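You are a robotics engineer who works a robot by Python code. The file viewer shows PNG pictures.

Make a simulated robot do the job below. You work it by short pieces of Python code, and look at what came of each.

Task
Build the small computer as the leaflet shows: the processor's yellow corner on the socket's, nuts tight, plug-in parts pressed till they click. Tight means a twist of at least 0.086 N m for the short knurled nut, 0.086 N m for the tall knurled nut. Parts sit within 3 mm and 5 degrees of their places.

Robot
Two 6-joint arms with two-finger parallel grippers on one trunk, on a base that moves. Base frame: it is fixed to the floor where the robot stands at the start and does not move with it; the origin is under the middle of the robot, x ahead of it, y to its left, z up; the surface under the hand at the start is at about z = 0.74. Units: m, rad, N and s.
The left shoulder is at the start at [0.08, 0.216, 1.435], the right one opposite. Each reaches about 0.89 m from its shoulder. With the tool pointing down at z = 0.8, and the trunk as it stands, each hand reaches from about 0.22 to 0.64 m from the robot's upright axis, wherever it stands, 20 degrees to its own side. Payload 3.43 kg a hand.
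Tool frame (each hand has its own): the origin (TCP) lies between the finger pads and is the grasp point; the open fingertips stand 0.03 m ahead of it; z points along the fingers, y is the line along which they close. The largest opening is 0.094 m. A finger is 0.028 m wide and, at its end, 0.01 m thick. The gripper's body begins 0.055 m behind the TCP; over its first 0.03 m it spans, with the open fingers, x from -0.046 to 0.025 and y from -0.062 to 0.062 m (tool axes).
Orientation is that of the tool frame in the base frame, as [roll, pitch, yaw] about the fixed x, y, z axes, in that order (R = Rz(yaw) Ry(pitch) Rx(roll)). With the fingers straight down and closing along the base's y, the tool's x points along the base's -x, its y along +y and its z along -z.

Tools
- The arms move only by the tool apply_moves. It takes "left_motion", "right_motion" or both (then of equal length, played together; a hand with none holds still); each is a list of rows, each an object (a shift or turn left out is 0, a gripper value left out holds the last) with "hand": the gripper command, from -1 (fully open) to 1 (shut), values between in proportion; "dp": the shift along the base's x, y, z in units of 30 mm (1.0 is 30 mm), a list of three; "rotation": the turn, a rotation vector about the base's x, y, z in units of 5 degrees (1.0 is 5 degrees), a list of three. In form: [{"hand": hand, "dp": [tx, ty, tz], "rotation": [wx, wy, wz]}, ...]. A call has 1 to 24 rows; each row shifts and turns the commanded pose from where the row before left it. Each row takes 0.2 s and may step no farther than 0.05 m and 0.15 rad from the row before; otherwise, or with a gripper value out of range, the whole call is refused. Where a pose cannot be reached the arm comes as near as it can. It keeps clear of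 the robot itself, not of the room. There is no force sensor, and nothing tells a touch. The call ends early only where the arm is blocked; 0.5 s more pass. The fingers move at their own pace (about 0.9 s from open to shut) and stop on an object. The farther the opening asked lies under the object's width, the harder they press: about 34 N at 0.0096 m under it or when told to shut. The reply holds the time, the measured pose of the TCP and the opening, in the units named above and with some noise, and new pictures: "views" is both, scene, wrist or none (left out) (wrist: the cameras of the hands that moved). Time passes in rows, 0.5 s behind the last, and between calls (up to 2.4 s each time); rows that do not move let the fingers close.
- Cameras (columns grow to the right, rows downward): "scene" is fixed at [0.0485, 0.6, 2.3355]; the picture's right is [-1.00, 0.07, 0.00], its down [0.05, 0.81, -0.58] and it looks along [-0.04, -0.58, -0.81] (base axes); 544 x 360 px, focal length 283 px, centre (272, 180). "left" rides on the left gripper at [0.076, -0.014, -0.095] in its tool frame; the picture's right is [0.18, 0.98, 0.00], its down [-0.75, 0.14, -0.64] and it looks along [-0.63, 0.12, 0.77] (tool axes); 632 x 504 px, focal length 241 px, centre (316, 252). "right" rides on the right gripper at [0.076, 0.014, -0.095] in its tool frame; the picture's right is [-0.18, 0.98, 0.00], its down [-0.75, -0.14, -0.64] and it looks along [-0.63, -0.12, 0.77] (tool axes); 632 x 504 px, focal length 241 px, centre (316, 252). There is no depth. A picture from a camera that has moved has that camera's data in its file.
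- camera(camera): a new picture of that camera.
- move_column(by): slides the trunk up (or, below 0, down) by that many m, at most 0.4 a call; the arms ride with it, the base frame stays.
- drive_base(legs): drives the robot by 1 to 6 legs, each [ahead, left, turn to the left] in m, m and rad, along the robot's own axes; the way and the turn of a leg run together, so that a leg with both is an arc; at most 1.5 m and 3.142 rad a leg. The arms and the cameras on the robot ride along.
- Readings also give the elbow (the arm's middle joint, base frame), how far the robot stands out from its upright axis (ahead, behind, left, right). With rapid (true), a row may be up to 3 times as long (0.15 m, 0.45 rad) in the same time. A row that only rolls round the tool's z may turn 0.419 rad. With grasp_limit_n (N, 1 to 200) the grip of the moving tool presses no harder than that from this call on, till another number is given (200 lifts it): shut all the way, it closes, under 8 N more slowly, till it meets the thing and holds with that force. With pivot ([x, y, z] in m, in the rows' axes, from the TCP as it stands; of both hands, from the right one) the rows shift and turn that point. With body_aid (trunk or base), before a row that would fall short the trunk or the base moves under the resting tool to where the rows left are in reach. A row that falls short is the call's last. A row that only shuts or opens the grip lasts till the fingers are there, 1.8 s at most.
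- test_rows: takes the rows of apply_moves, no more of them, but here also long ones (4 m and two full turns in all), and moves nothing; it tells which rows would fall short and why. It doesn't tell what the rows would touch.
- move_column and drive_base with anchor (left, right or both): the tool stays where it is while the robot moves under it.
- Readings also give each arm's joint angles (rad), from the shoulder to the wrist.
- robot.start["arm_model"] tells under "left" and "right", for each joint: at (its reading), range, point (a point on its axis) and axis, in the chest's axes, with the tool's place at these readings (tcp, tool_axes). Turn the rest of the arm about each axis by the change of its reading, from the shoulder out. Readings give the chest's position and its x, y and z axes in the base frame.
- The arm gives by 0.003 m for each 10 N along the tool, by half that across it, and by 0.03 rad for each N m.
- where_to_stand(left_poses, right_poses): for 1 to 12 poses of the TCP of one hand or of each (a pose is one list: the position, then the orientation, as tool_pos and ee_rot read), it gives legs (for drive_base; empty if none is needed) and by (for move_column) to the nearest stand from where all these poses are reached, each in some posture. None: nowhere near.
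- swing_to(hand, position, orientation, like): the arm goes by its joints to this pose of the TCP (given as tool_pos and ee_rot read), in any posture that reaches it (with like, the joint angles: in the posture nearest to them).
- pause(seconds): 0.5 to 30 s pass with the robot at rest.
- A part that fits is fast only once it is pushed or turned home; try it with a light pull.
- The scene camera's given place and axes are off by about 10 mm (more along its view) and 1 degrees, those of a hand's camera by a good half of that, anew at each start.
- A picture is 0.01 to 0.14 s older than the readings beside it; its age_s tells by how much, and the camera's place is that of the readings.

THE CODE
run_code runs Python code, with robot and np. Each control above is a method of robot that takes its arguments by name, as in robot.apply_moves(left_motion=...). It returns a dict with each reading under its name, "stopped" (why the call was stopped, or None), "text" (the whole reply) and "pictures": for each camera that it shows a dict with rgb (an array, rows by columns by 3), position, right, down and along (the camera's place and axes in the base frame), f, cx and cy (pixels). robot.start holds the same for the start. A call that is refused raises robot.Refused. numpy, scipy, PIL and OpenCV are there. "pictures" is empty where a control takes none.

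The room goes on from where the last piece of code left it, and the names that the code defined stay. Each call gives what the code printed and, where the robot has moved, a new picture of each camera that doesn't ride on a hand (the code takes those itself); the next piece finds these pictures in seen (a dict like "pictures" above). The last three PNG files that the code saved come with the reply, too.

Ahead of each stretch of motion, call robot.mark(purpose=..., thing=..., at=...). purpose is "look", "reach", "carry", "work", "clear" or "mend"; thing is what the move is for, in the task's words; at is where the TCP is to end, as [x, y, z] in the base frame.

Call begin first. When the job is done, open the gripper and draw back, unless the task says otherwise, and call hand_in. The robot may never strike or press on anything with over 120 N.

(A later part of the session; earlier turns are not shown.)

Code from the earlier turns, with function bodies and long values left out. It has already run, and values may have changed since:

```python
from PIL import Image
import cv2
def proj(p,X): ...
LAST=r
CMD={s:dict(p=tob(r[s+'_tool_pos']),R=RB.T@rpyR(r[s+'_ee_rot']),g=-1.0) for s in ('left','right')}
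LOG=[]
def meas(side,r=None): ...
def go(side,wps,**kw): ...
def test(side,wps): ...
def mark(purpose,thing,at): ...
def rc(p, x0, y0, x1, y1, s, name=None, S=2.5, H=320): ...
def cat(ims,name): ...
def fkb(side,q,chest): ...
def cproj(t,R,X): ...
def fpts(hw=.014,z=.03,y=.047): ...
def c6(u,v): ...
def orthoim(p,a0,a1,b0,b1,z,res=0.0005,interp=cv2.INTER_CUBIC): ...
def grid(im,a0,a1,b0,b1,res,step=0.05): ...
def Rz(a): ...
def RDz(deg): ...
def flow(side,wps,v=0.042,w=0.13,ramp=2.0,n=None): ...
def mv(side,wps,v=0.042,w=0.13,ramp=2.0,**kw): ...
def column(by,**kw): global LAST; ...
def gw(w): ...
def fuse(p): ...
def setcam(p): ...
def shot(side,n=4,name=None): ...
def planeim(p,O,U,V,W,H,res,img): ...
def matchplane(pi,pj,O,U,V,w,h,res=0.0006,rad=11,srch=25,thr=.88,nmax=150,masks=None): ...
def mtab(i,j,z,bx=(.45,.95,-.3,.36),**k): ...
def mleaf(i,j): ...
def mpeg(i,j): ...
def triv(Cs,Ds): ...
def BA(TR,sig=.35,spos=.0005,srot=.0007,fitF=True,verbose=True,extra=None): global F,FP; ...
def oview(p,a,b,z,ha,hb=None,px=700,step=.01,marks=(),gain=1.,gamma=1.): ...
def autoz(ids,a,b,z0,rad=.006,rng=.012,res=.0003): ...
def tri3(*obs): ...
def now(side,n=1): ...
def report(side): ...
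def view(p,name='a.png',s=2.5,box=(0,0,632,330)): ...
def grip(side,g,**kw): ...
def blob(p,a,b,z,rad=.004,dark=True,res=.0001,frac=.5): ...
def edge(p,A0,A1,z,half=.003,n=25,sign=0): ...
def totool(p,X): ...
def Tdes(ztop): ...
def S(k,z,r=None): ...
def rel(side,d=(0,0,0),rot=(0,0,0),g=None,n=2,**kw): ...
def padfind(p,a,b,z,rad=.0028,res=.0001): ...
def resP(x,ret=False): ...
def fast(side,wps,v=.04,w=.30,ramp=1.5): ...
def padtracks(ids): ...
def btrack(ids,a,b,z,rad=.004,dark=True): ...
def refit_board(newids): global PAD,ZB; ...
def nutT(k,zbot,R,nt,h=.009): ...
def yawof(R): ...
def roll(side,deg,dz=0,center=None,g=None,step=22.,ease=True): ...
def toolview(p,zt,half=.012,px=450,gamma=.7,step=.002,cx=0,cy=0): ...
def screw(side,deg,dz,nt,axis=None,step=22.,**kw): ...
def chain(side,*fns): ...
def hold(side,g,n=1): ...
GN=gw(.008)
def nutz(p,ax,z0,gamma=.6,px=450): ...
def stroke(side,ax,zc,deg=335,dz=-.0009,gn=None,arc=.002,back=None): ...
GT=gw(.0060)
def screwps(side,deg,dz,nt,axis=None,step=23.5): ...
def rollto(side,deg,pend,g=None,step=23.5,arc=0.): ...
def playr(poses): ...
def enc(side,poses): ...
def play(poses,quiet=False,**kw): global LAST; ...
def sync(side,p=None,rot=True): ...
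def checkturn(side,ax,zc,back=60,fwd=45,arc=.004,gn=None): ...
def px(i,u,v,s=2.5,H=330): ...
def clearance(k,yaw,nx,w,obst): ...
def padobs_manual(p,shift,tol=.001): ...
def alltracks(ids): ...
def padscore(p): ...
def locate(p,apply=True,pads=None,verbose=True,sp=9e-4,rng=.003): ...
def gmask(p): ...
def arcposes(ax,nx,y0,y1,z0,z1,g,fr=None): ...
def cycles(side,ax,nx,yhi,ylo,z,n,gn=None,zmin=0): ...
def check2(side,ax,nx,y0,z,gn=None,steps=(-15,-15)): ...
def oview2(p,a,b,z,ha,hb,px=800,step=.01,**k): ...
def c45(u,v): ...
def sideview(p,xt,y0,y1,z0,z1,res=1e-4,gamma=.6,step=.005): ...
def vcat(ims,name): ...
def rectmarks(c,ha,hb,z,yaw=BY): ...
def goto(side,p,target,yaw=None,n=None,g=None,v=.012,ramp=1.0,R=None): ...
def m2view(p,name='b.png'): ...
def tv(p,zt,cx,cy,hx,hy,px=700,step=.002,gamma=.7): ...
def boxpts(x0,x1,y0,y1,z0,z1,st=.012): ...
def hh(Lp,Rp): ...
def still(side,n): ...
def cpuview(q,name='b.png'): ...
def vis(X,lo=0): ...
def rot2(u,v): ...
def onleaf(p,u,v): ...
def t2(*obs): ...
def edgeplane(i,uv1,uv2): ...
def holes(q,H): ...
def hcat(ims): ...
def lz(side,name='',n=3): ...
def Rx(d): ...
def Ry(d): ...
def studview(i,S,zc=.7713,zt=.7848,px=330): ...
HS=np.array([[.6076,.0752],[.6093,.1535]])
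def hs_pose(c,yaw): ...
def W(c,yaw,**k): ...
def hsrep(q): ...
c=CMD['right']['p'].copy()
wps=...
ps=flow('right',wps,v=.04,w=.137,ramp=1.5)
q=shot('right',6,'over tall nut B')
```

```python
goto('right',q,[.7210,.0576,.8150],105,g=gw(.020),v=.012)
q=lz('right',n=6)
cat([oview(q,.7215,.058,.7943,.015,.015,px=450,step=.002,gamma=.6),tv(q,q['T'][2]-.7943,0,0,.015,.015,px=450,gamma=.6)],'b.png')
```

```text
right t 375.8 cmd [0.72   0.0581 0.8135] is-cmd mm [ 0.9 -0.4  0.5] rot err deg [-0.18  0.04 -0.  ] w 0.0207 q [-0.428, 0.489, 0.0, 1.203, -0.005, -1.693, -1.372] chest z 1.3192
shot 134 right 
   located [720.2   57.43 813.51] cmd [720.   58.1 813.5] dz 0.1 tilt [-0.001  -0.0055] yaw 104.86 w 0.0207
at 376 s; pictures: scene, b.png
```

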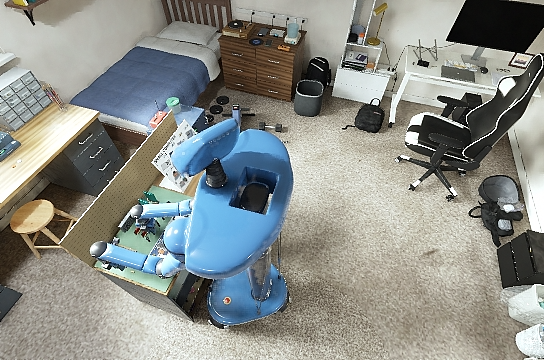

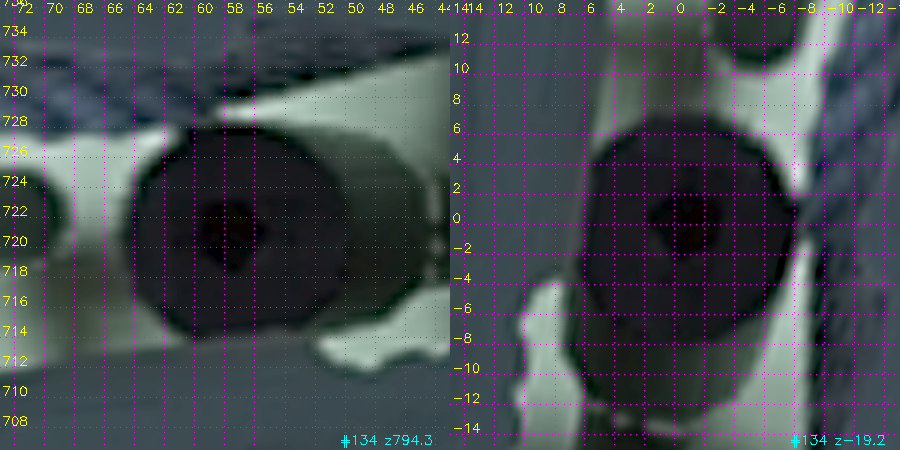

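```python
rel('right',(0.6,0.3,0),n=1,quiet=True)
grip('right',gw(.008),quiet=True)
q=lz('right',n=6); qN=q
cat([tv(q,q['T'][2]-.7943,0,0,.015,.015,px=450,gamma=.6),tv(q,q['T'][2]-.7477,0,0,.015,.015,px=450,gamma=.5)],'b.png')
```

```text
shot 135 right 
   located [721.01  57.61 813.78] cmd [720.5  58.3 813.5] dz 0.3 tilt [ 0.0021 -0.0044] yaw 104.78 w 0.0141
at 377 s; pictures: scene, b.png
```

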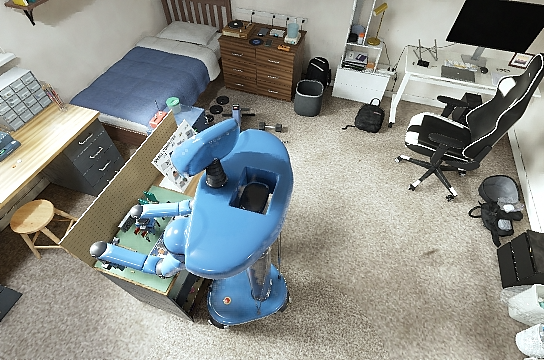

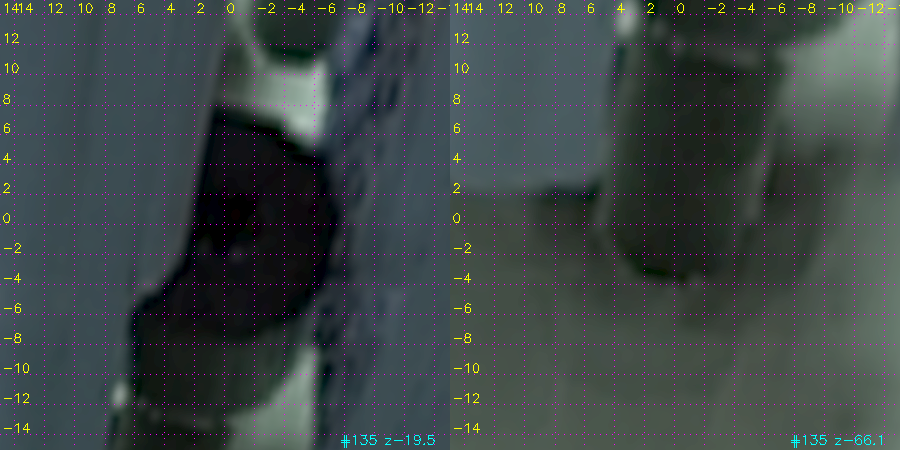

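```python
sync('right',q); c=CMD['right']['p'].copy()
wps=[dict(p=[c[0],c[1],.835],R=RDz(112),v=.02),dict(p=[.69,.062,.857],R=RDz(140)),dict(p=[.625,.068,.858],R=RDz(180)),dict(p=[.6076,.0750,.8565],R=RDz(195),v=.015)]
test('right',wps)
mark('carry','tall knurled nut',[.6076,.0752,.847])
mv('right',wps,v=.035,w=.137,ramp=1.5)
q=lz('right',n=6)
view(q,'a.png',2,(0,0,632,504))
cat([tv(q,.0195,0,0,.015,.015,px=450,gamma=.6),tv(q,.0661,0,0,.015,.015,px=450,gamma=.6),oview(q,.6076,.0752,.7848,.015,.015,px=450,step=.002,gamma=.7,marks=[(.6076,.0752,.7848,.002)])],'b.png')
```

```text
every row is in reach
right t 380.0 cmd [0.6076 0.0749 0.8564] is-cmd mm [-0.6  0.5  1.2] rot err deg [ 0.1  -0.03  0.13] w 0.0141 q [-0.578, 0.248, 0.0, 1.709, 0.002, -1.955, -2.796] chest z 1.3192
shot 136 right 
   located [606.7   74.67 857.84] cmd [607.6  74.9 856.4] dz 1.5 tilt [0.0003 0.0026] yaw -164.93 w 0.0141
at 380 s; pictures: scene, a.png, b.png
```

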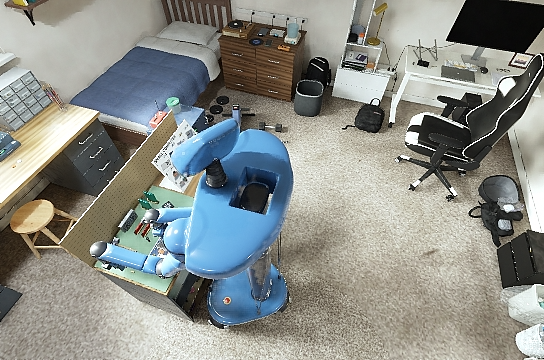

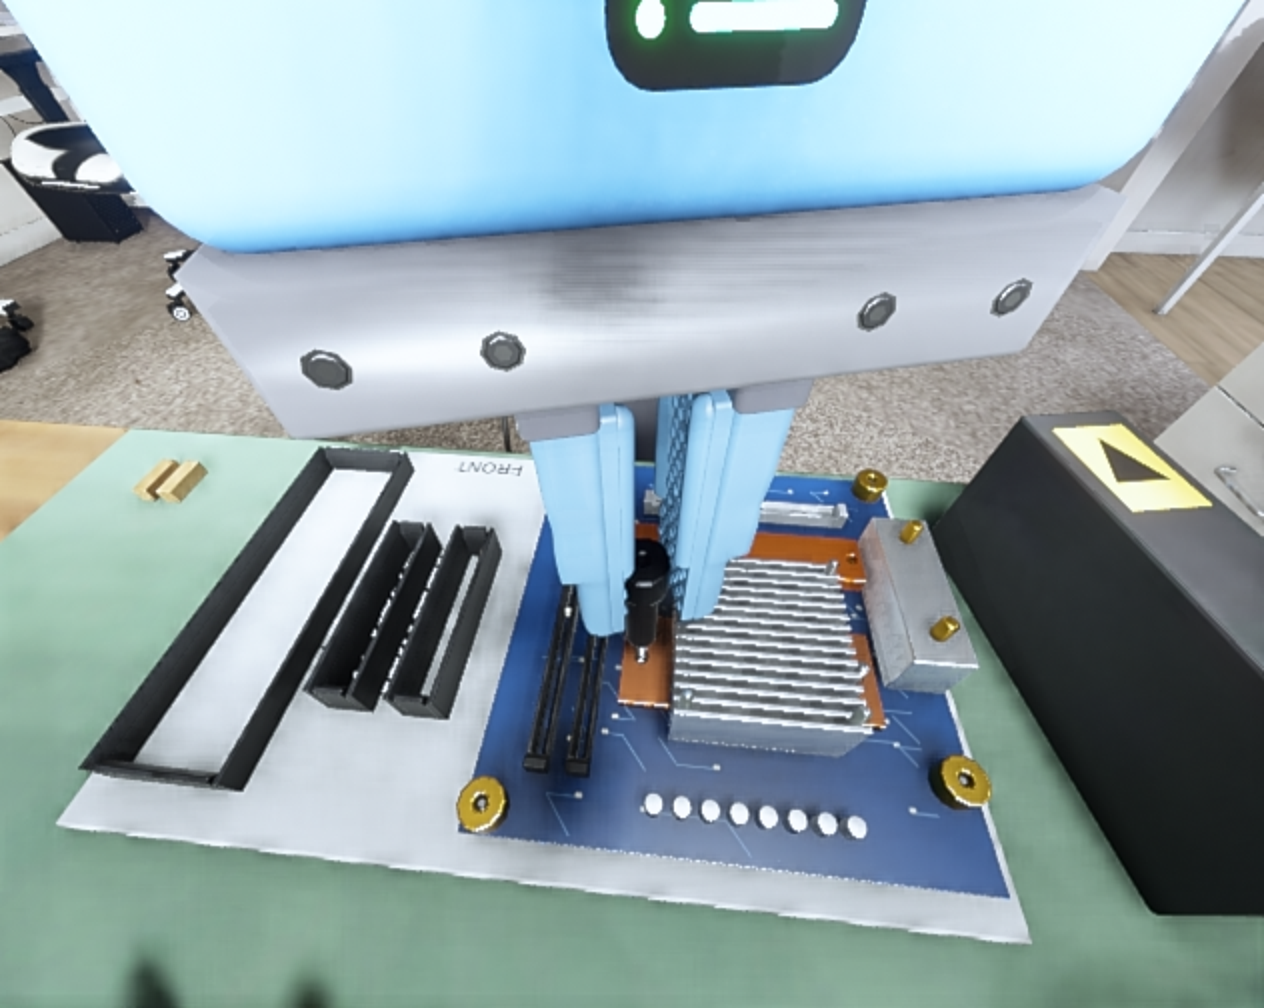

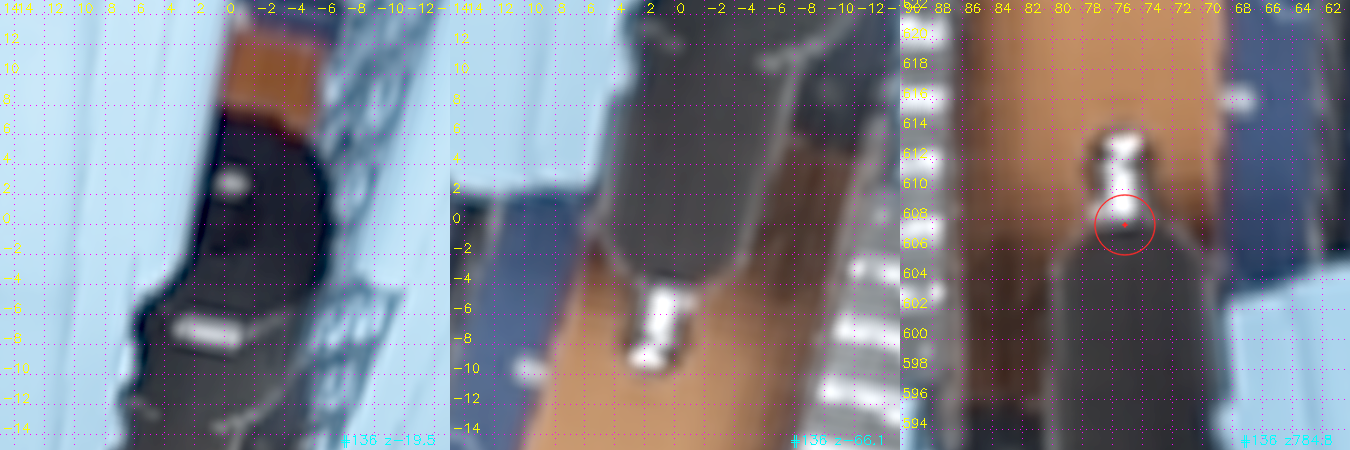

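```python
NB=np.array([-.0005,-.0001,.0661])
def nutrep(q,S,nb): 
    h=q['T']+q['Rt']@nb; print('   nut-stud',((h[:2]-S)*1e3).round(2),'bottom z %.1f'%(h[2]*1e3)); return h
h=nutrep(q,HS[0],NB)
d=np.r_[HS[0]-h[:2],.7864-h[2]]*1e3
rel('right',d,n=2,quiet=True); q=lz('right',n=6); h=nutrep(q,HS[0],NB)
cat([tv(q,.0661,0,0,.012,.012,px=450,gamma=.6),oview(q,.6076,.0752,.7848,.012,.012,px=450,step=.002,gamma=.7,marks=[(.6076,.0752,.7848,.002),(.6076,.0752,h[2],.0049)])],'b.png')
```

```text
nut-stud [-1.39 -0.39] bottom z 791.7
shot 137 right 
   located [608.87  74.71 851.55] cmd [609.   75.4 851. ] dz 0.6 tilt [-0.0004  0.0031] yaw -165.02 w 0.0141
   nut-stud [ 0.73 -0.32] bottom z 785.4
at 381 s; pictures: scene, b.png
```

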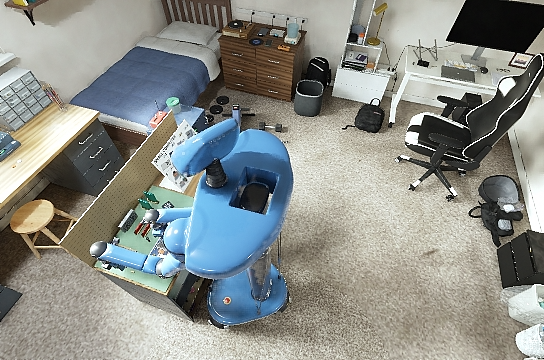

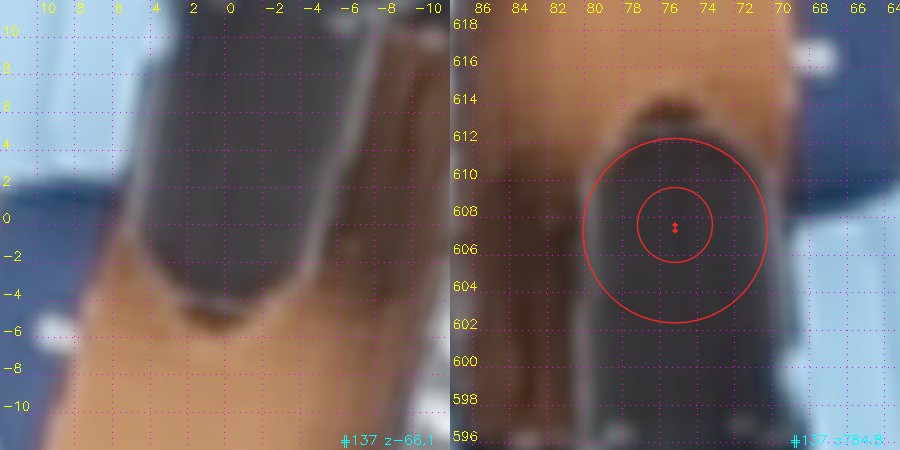

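```python
c=CMD['right']; p1=c['p']+[-.0006,.0003,0]
go('right',[dict(p=p1,n=1),dict(p=p1+[0,0,-.0045],n=2)],quiet=True); q=lz('right',n=4); h=nutrep(q,HS[0],NB)
if q['T'][2]-CMD['right']['p'][2]<.0018:
    rel('right',(0,0,-3),n=2,quiet=True); q=lz('right',n=4); h=nutrep(q,HS[0],NB)
cat([tv(q,.0661,0,0,.012,.012,px=450,gamma=.6),oview(q,.6076,.0752,.775,.012,.012,px=450,step=.002,gamma=.7,marks=[(.6076,.0752,.775,.0025),(.6076,.0752,h[2],.0049)])],'b.png')
```

```text
shot 138 right 
   located [608.72  75.82 850.09] cmd [608.5  75.9 846.5] dz 3.6 tilt [-0.0004  0.0018] yaw -165.02 w 0.0141
   nut-stud [0.58 0.71] bottom z 784.0
at 382 s; pictures: scene, b.png
```

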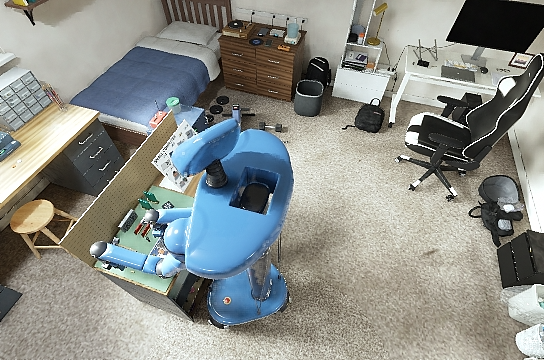

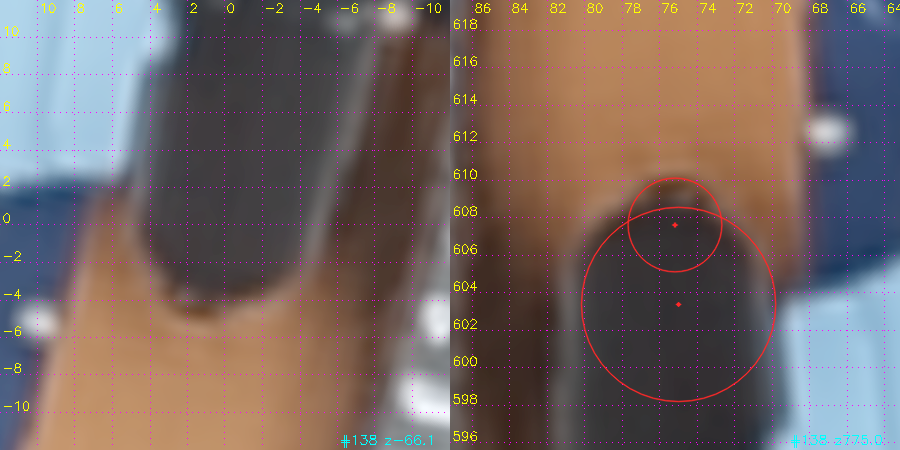

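```python
c=CMD['right']; p1=c['p']+[-.0006,-.0006,.0024]
go('right',[dict(p=p1,n=2)],quiet=True); q=lz('right',n=4); h=nutrep(q,HS[0],NB)
```

```text
shot 139 right 
   located [607.58  75.17 849.66] cmd [607.8  75.3 848.9] dz 0.8 tilt [0.0004 0.0038] yaw -165.00 w 0.0141
   nut-stud [-0.5   0.19] bottom z 783.6
at 382 s; pictures: scene
```

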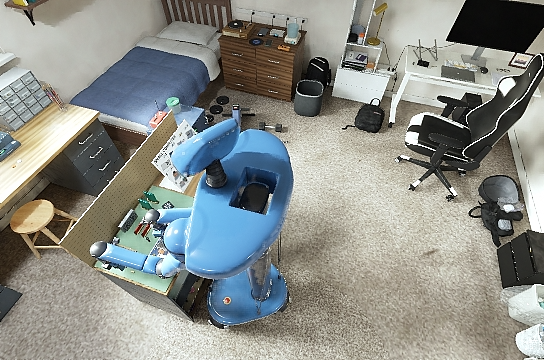

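```python
rel('right',(0.3,0,-3.9),n=2,quiet=True); q=lz('right',n=4); h=nutrep(q,HS[0],NB)
if q['T'][2]-CMD['right']['p'][2]<.0016:
    rel('right',(0,0,-2.7),n=2,quiet=True); q=lz('right',n=4); h=nutrep(q,HS[0],NB)
cat([tv(q,.0661,0,0,.012,.012,px=450,gamma=.6),oview(q,.6076,.0752,.775,.012,.012,px=450,step=.002,gamma=.7,marks=[(.6076,.0752,.775,.0025),(.6076,.0752,h[2],.0049)])],'b.png')
```

```text
shot 140 right 
   located [608.12  74.92 844.6 ] cmd [608.1  75.4 845. ] dz -0.4 tilt [-0.0008  0.0028] yaw -165.04 w 0.0141
   nut-stud [-0.04 -0.12] bottom z 778.5
shot 141 right 
   located [608.13  74.97 844.6 ] cmd [608.1  75.4 842.3] dz 2.3 tilt [-0.001   0.0025] yaw -165.05 w 0.0141
   nut-stud [-0.04 -0.1 ] bottom z 778.5
at 383 s; pictures: scene, b.png
```

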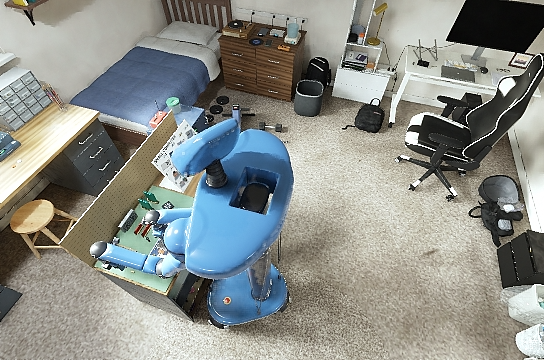

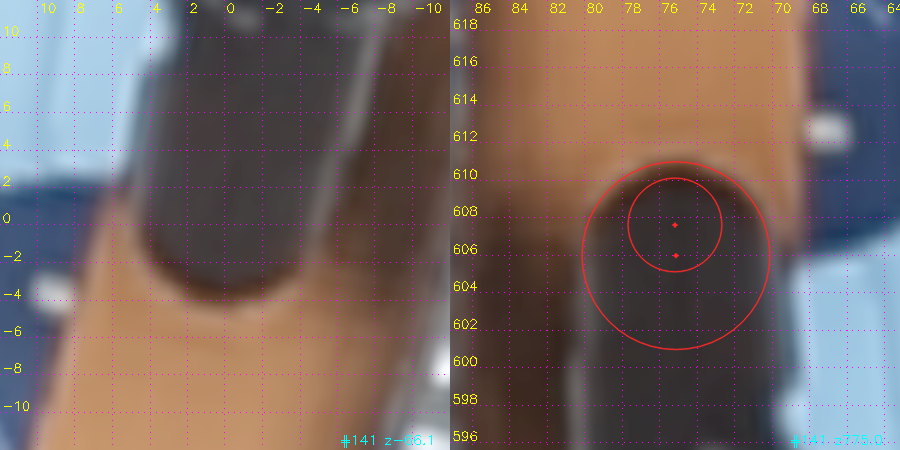

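```python
AX=np.array([.6079,.0756])
mark('work','tall knurled nut: screw down',[.6079,.0756,.8412])
ps=arcposes(AX,0.,195,-135,.8432,.8426,GN); print(len(ps),ps[0][0],ps[-1][0],CMD['right']['p'],hh(still('left',1),ps).min())
```

```text
15 [0.6079 0.0756 0.8432] [0.6079 0.0756 0.8426] [0.6081 0.0754 0.8423] 48.0
at 383 s; pictures: none, as the robot has not moved
```

```python
ps=arcposes(AX+[-.0002,0],-.0004,195,-135,.8430,.8424,GN)
playr({'right':ps}); q=lz('right',n=4); h=nutrep(q,HS[0],NB)
cat([tv(q,.0195,0,0,.012,.012,px=450,gamma=.6),tv(q,.0661,0,0,.012,.012,px=450,gamma=.6),tv(LOG[141],.0195,0,0,.012,.012,px=450,gamma=.6)],'b.png')
view(q,'a.png',2,(0,0,632,504))
```

```text
right t 386.8 cmd [0.6079 0.0759 0.8423] is-cmd mm [ 1.1 -0.9  1.3] rot err deg [0.09 0.08 0.24] w 0.0141 q [-0.578, 0.244, 0.0, 1.669, 0.002, -1.913, 2.962] chest z 1.3192
shot 142 right 
   located [608.06  75.33 843.98] cmd [607.9  75.9 842.3] dz 1.7 tilt [-0.0016  0.0013] yaw -134.74 w 0.0141
   nut-stud [-0.07 -0.06] bottom z 777.9
at 387 s; pictures: scene, b.png, a.png
```

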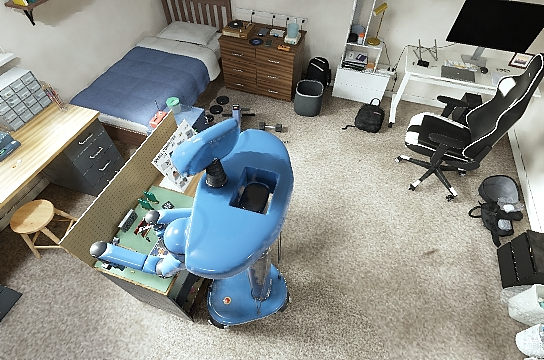

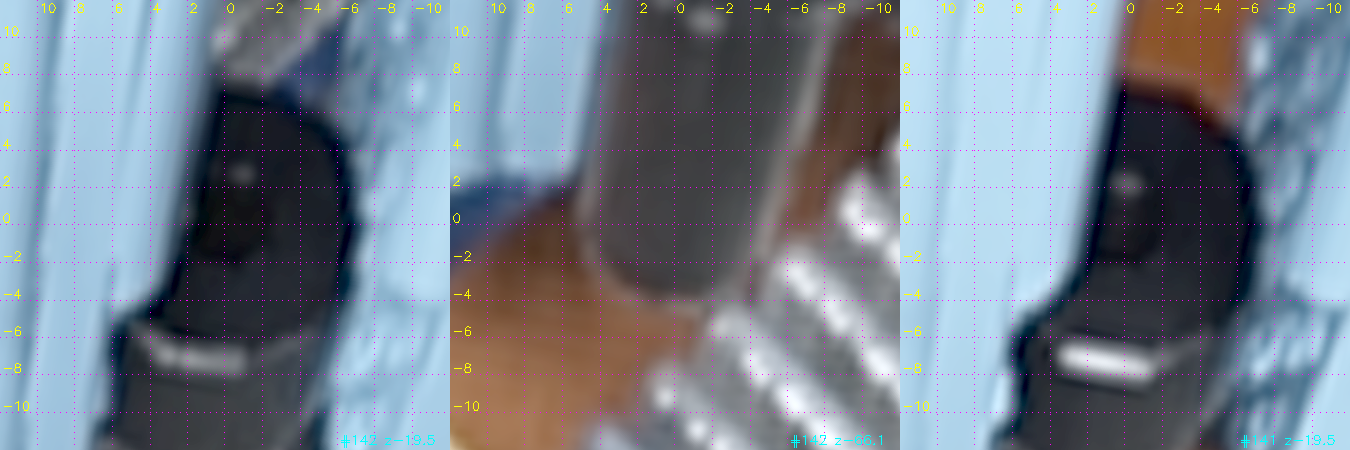

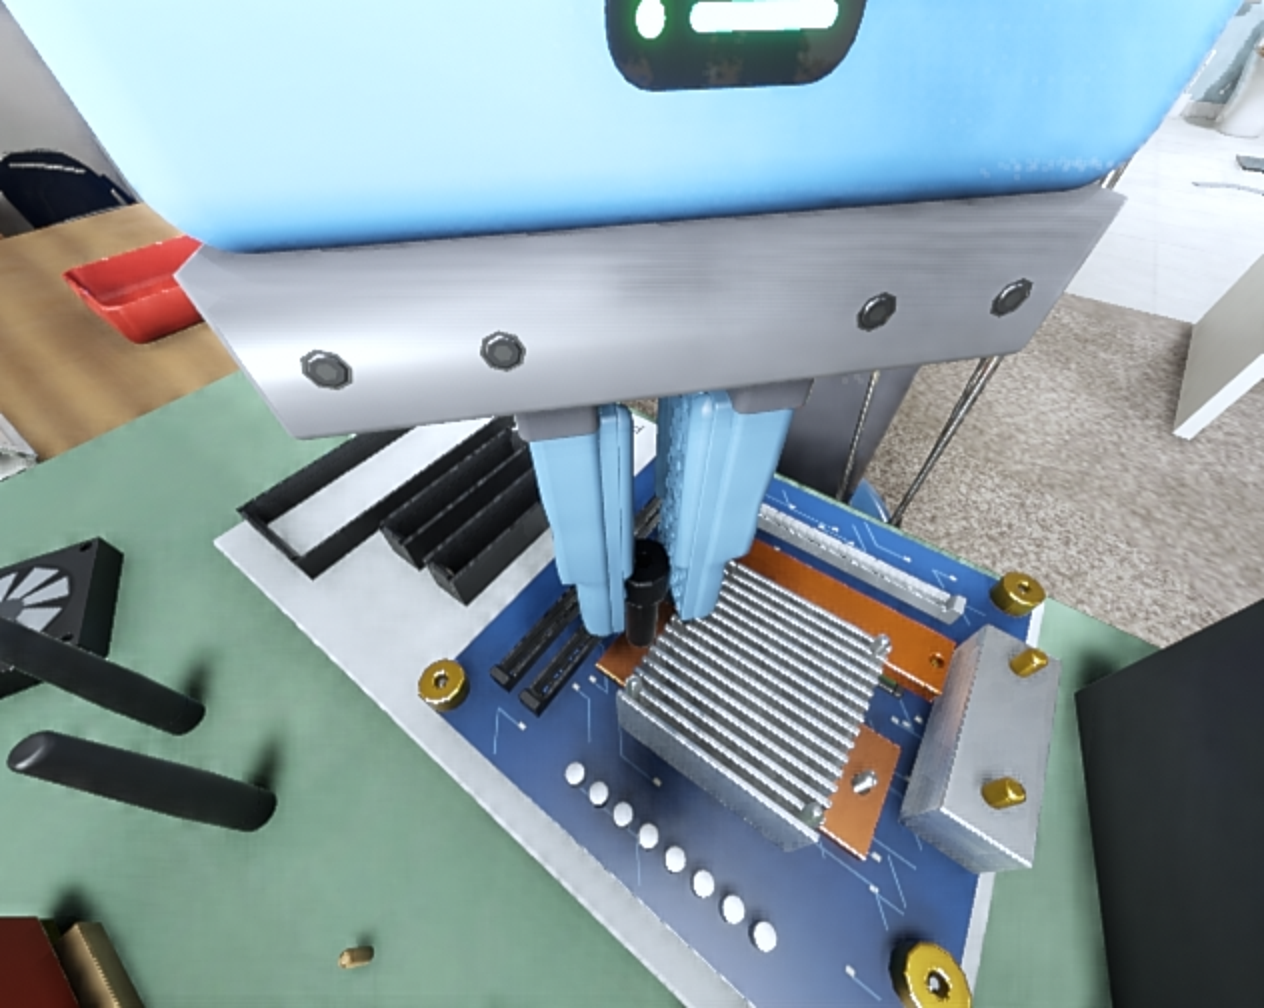

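```python
GO=gw(.0195)
def nuttop(q,S,z0):
    return oview(q,S[0],S[1],z0,.011,.011,px=330,step=.002,gamma=.6,marks=[(S[0],S[1],z0,.0075)])
AX=np.array([.6077,.0757])
z=cycles('right',AX,0.,195,-135,.8430,3,GN)
q=lz('right',n=4)
cat([nuttop(LOG[142],HS[0],.8245),nuttop(q,HS[0],.8245),nuttop(q,HS[0],.8226),tv(q,.0195,0,0,.012,.012,px=330,gamma=.6)],'b.png'); print(z)
```

```text
right t 394.9 cmd [0.6077 0.0756 0.8423] is-cmd mm [-0.  -1.2 -0. ] rot err deg [-0.14  0.2  -0.26] w 0.0143 q [-0.579, 0.241, 0.0, 1.669, -0.002, -1.915, 2.971] chest z 1.3192
right t 402.8 cmd [0.6077 0.0756 0.8417] is-cmd mm [ 0.1 -1.1  0.4] rot err deg [ 0.    0.24 -0.1 ] w 0.0141 q [-0.578, 0.243, 0.0, 1.665, 0.002, -1.911, 2.967] chest z 1.3192
right t 410.9 cmd [0.6077 0.0756 0.8411] is-cmd mm [ 0.8 -0.5  0.7] rot err deg [0.08 0.05 0.16] w 0.0148 q [-0.578, 0.241, 0.0, 1.667, 0.002, -1.908, 2.962] chest z 1.3192
shot 143 right 
   located [607.72  74.98 842.01] cmd [607.7  75.6 841.1] dz 0.9 tilt [-0.0009  0.0015] yaw -134.81 w 0.0148
0.841075
at 411 s; pictures: scene, b.png
```

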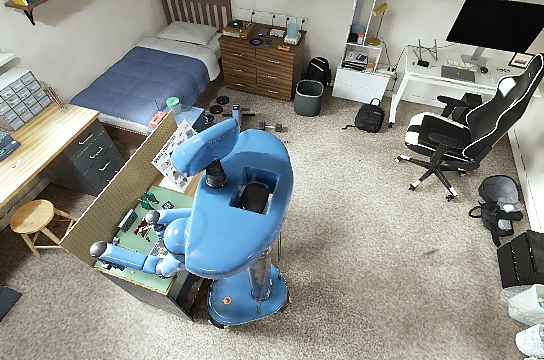

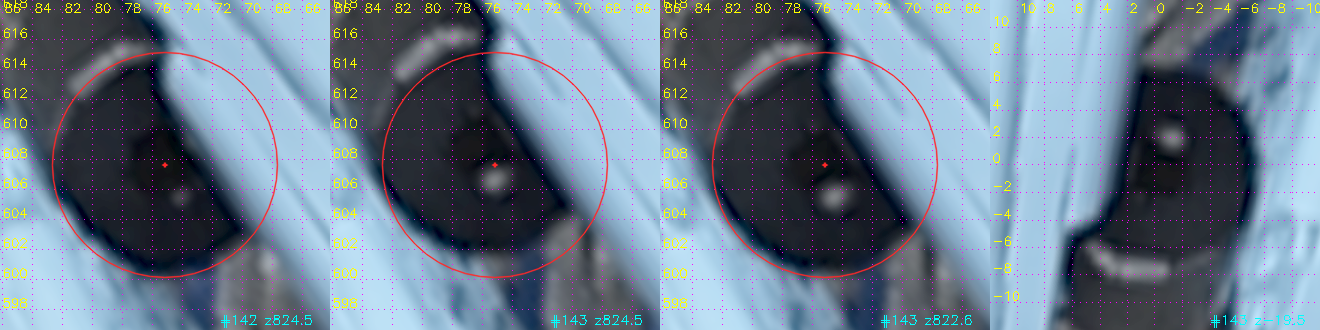

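```python
mark('work','tall knurled nut: tighten',[.6077,.0757,.841])
sh=check2('right',AX,0.,-75,.8410,GT,steps=(-15,-15,-15))
cat([nuttop(l,HS[0],.8226) for l in sh],'b.png')
```

```text
right t 413.5 cmd [0.6077 0.0756 0.8411] is-cmd mm [ 0.5  0.3 -0.2] rot err deg [-0.11  0.16  0.21] w 0.0145 q [-0.581, 0.243, 0.0, 1.663, 0.0, -1.908, 1.916] chest z 1.3192
shot 144 right check
right t 414.3 cmd [0.6077 0.0756 0.8411] is-cmd mm [ 0.5 -0.1 -0.7] rot err deg [-0.11  0.35  0.45] w 0.0145 q [-0.578, 0.243, 0.0, 1.66, 0.002, -1.909, 2.173] chest z 1.3192
shot 145 right check
right t 415.0 cmd [0.6077 0.0756 0.8411] is-cmd mm [ 0.8  0.  -0.4] rot err deg [-0.05  0.31  0.29] w 0.0145 q [-0.579, 0.244, 0.0, 1.66, 0.002, -1.908, 2.438] chest z 1.3192
shot 146 right check
right t 415.7 cmd [0.6077 0.0756 0.8411] is-cmd mm [ 1.   0.1 -0.2] rot err deg [0.03 0.21 0.23] w 0.0144 q [-0.579, 0.243, 0.0, 1.663, 0.002, -1.908, 2.702] chest z 1.3192
shot 147 right check
widths [0.0145, 0.0145, 0.0145, 0.0144]
at 416 s; pictures: scene, b.png
```

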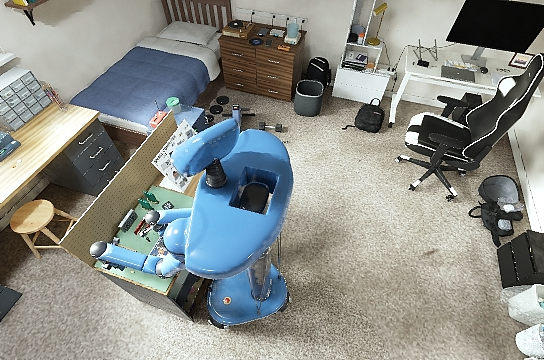

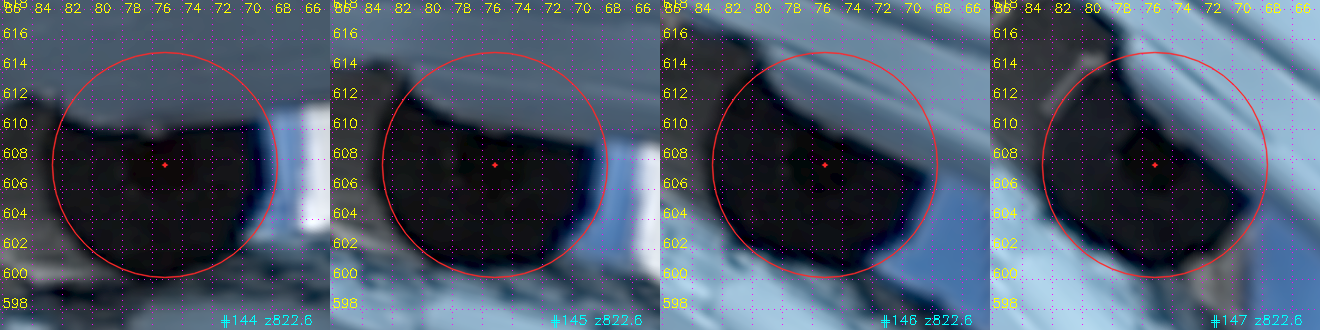

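```python
def steps(side,ax,y0,z,ss,g=None):
    ws=[];sh=[]
    for s in ss:
        play({side:arcposes(ax,0.,y0,y0+s,z,z,g or GT,fr=[.5,1] if abs(s)>8 else [1])},rapid=abs(s)>16,quiet=True); y0+=s; ws.append(LAST[side+'_gripper_width']); sh.append(shot(side,4,'check')); locate(sh[-1],verbose=False)
    print('widths',ws,'yaws',[round(yawof(l['Rt']),1) for l in sh]); return sh
sh2=steps('right',AX,-120,.8410,(-7.5,-7.5))
cat([nuttop(l,HS[0],.8226) for l in [sh[-1]]+sh2+[LOG[143]]],'b.png')
```

```text
shot 148 right check
shot 149 right check
widths [0.0144, 0.0144] yaws [np.float64(-127.4), np.float64(-135.0)]
at 417 s; pictures: scene, b.png
```

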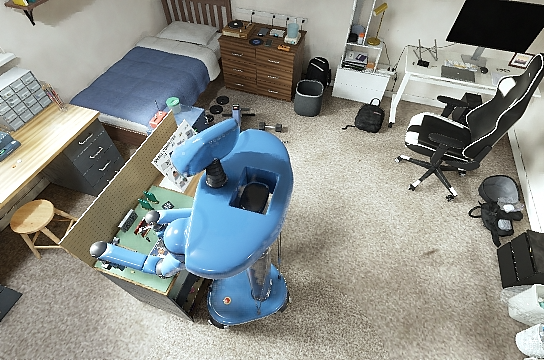

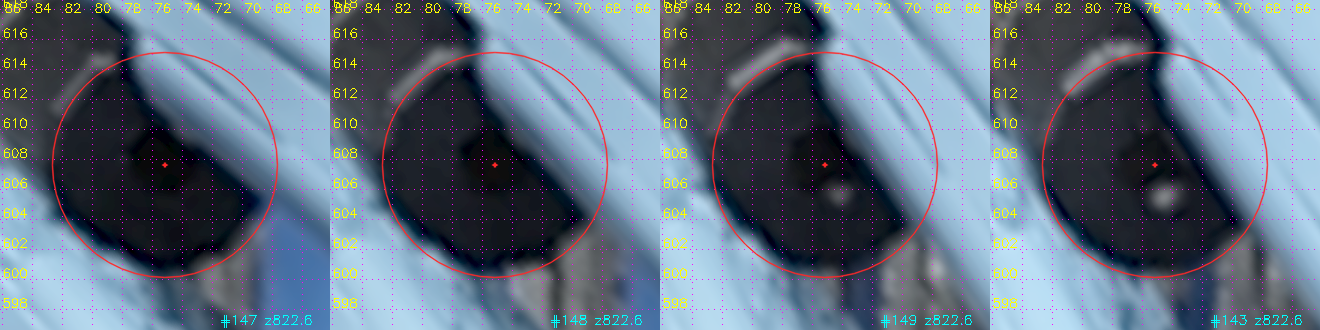

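```python
z=cycles('right',AX,0.,195,-105,.8410,1,GT); print(LAST['right_gripper_width'])
sh2=steps('right',AX,-105,z,(-10,-10,-10))
cat([nuttop(l,HS[0],.822) for l in sh2+[LOG[149]]],'b.png')
```

```text
right t 424.8 cmd [0.6077 0.0756 0.8405] is-cmd mm [0.3 0.3 0.4] rot err deg [-0.15  0.12  0.34] w 0.0147 q [-0.581, 0.243, 0.0, 1.662, -0.002, -1.908, 2.438] chest z 1.3193
0.0147
shot 150 right check
shot 151 right check
shot 152 right check
widths [0.0147, 0.0143, 0.0141] yaws [np.float64(-114.8), np.float64(-125.0), np.float64(-134.6)]
at 427 s; pictures: scene, b.png
```

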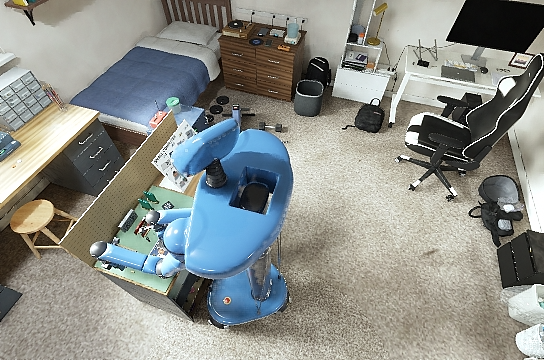

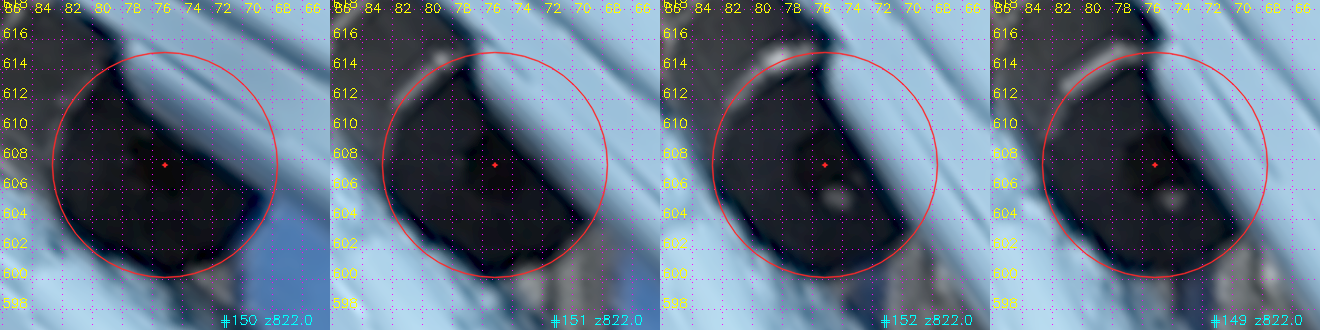

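```python
sh=check2('right',AX,0.,-45,z,GT,steps=(-30,))
sh2=steps('right',AX,-75,z,(-10,-10,-10,-10,-10,-10))
cat([nuttop(l,HS[0],.822) for l in sh2[2:]],'b.png')
```

```text
right t 429.8 cmd [0.6077 0.0756 0.8405] is-cmd mm [ 0.8 -0.9  0.4] rot err deg [-0.21  0.09  0.49] w 0.0141 q [-0.581, 0.243, 0.0, 1.66, -0.003, -1.906, 1.388] chest z 1.3192
shot 153 right check
right t 430.6 cmd [0.6077 0.0756 0.8405] is-cmd mm [ 0.4 -0.7 -0.1] rot err deg [-0.39  0.29  0.19] w 0.0145 q [-0.581, 0.244, 0.0, 1.656, -0.003, -1.909, 1.916] chest z 1.3192
shot 154 right check
widths [0.0141, 0.0145]
shot 155 right check
shot 156 right check
shot 157 right check
shot 158 right check
shot 159 right check
shot 160 right check
widths [0.0141, 0.0148, 0.0149, 0.0148, 0.0145, 0.0146] yaws [np.float64(-84.6), np.float64(-94.8), np.float64(-104.8), np.float64(-114.8), np.float64(-125.0), np.float64(-134.5)]
at 436 s; pictures: scene, b.png
```

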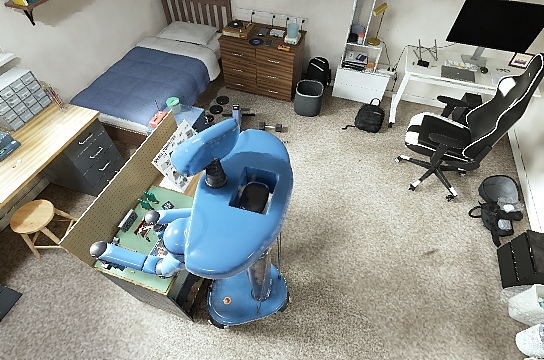

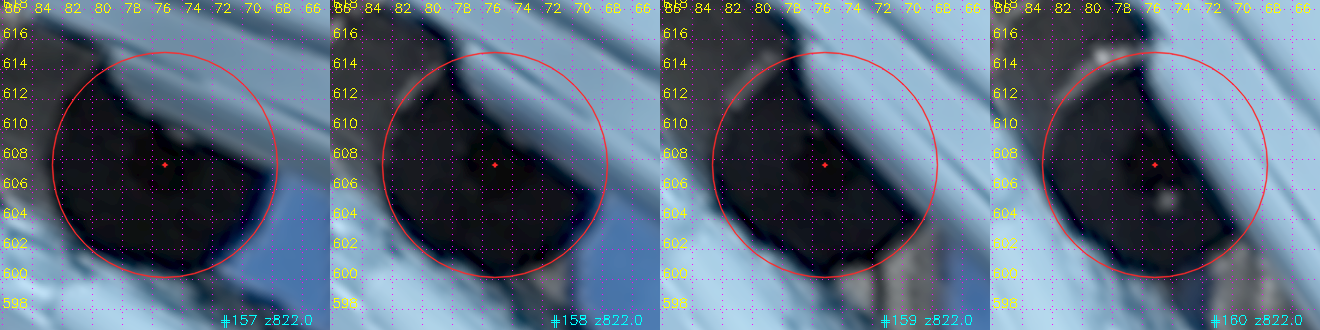

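```python
def polar(q,S,z,r0=.005,r1=.010):
    th=np.radians(np.arange(0,360,.5)); r=np.linspace(r1,r0,100)
    X=np.stack([S[0]+r[:,None]*np.cos(th),S[1]+r[:,None]*np.sin(th),np.full((100,720),z)],-1)
    uv=proj(q,X).astype(np.float32); im=cv2.remap(np.asarray(q['rgb']).astype(np.float32),uv[...,0],uv[...,1],cv2.INTER_CUBIC)
    im=np.ascontiguousarray(np.clip(255*(np.clip(im,0,255)/255*2)**.6,0,255).astype(np.uint8)); im[::8,::60]=(255,0,255)
    cv2.putText(im,'#%d %.0f w%.1f'%(q['id'],yawof(q['Rt']),q['w']*1e3),(560,95),0,.45,(0,255,255),1)
    return Image.fromarray(im).resize((1080,100))
vcat([polar(LOG[i],HS[0],.822) for i in range(150,161)],'a.png')
```

```text
at 436 s; pictures: a.png
```

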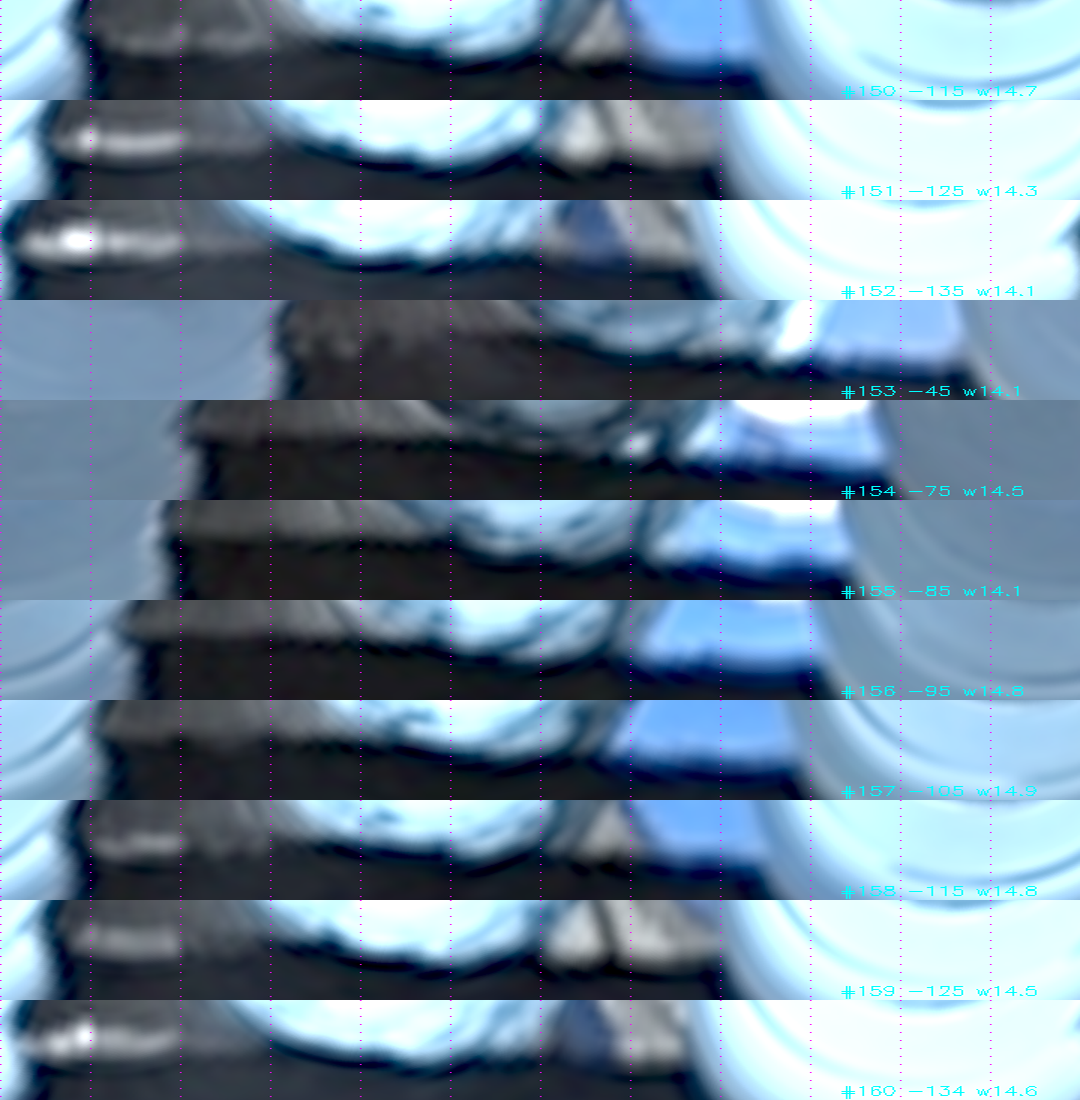

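```python
print(vis([.77,.04,.783],60)); print(vis([.58,.052,.77],60))
vcat([oview(LOG[i],.795,.04,.783,.04,.075,px=1100,step=.005,gamma=.9) for i in (133,91)],'a.png')
vcat([oview(LOG[i],.795,.04,.783,.04,.075,px=1100,step=.005,gamma=.9) for i in (94,72)],'b.png')
cat([oview(LOG[i],.579,.052,.7705,.075,.018,px=1100,step=.005,gamma=.6) for i in (95,104,114,129,136)],'c.png')
```

```text
[(134, 'r', 142), (135, 'r', 142), (72, 'r', 148), (73, 'r', 148), (71, 'r', 149), (74, 'r', 153), (78, 'r', 164), (133, 'r', 168), (77, 'r', 176), (76, 'r', 186)]
[(98, 'l', 113), (99, 'l', 113), (100, 'l', 113), (101, 'l', 113), (97, 'l', 115), (103, 'l', 116), (96, 'l', 118), (102, 'l', 120), (109, 'r', 121), (110, 'r', 121)]
at 436 s; pictures: a.png, b.png, c.png
```

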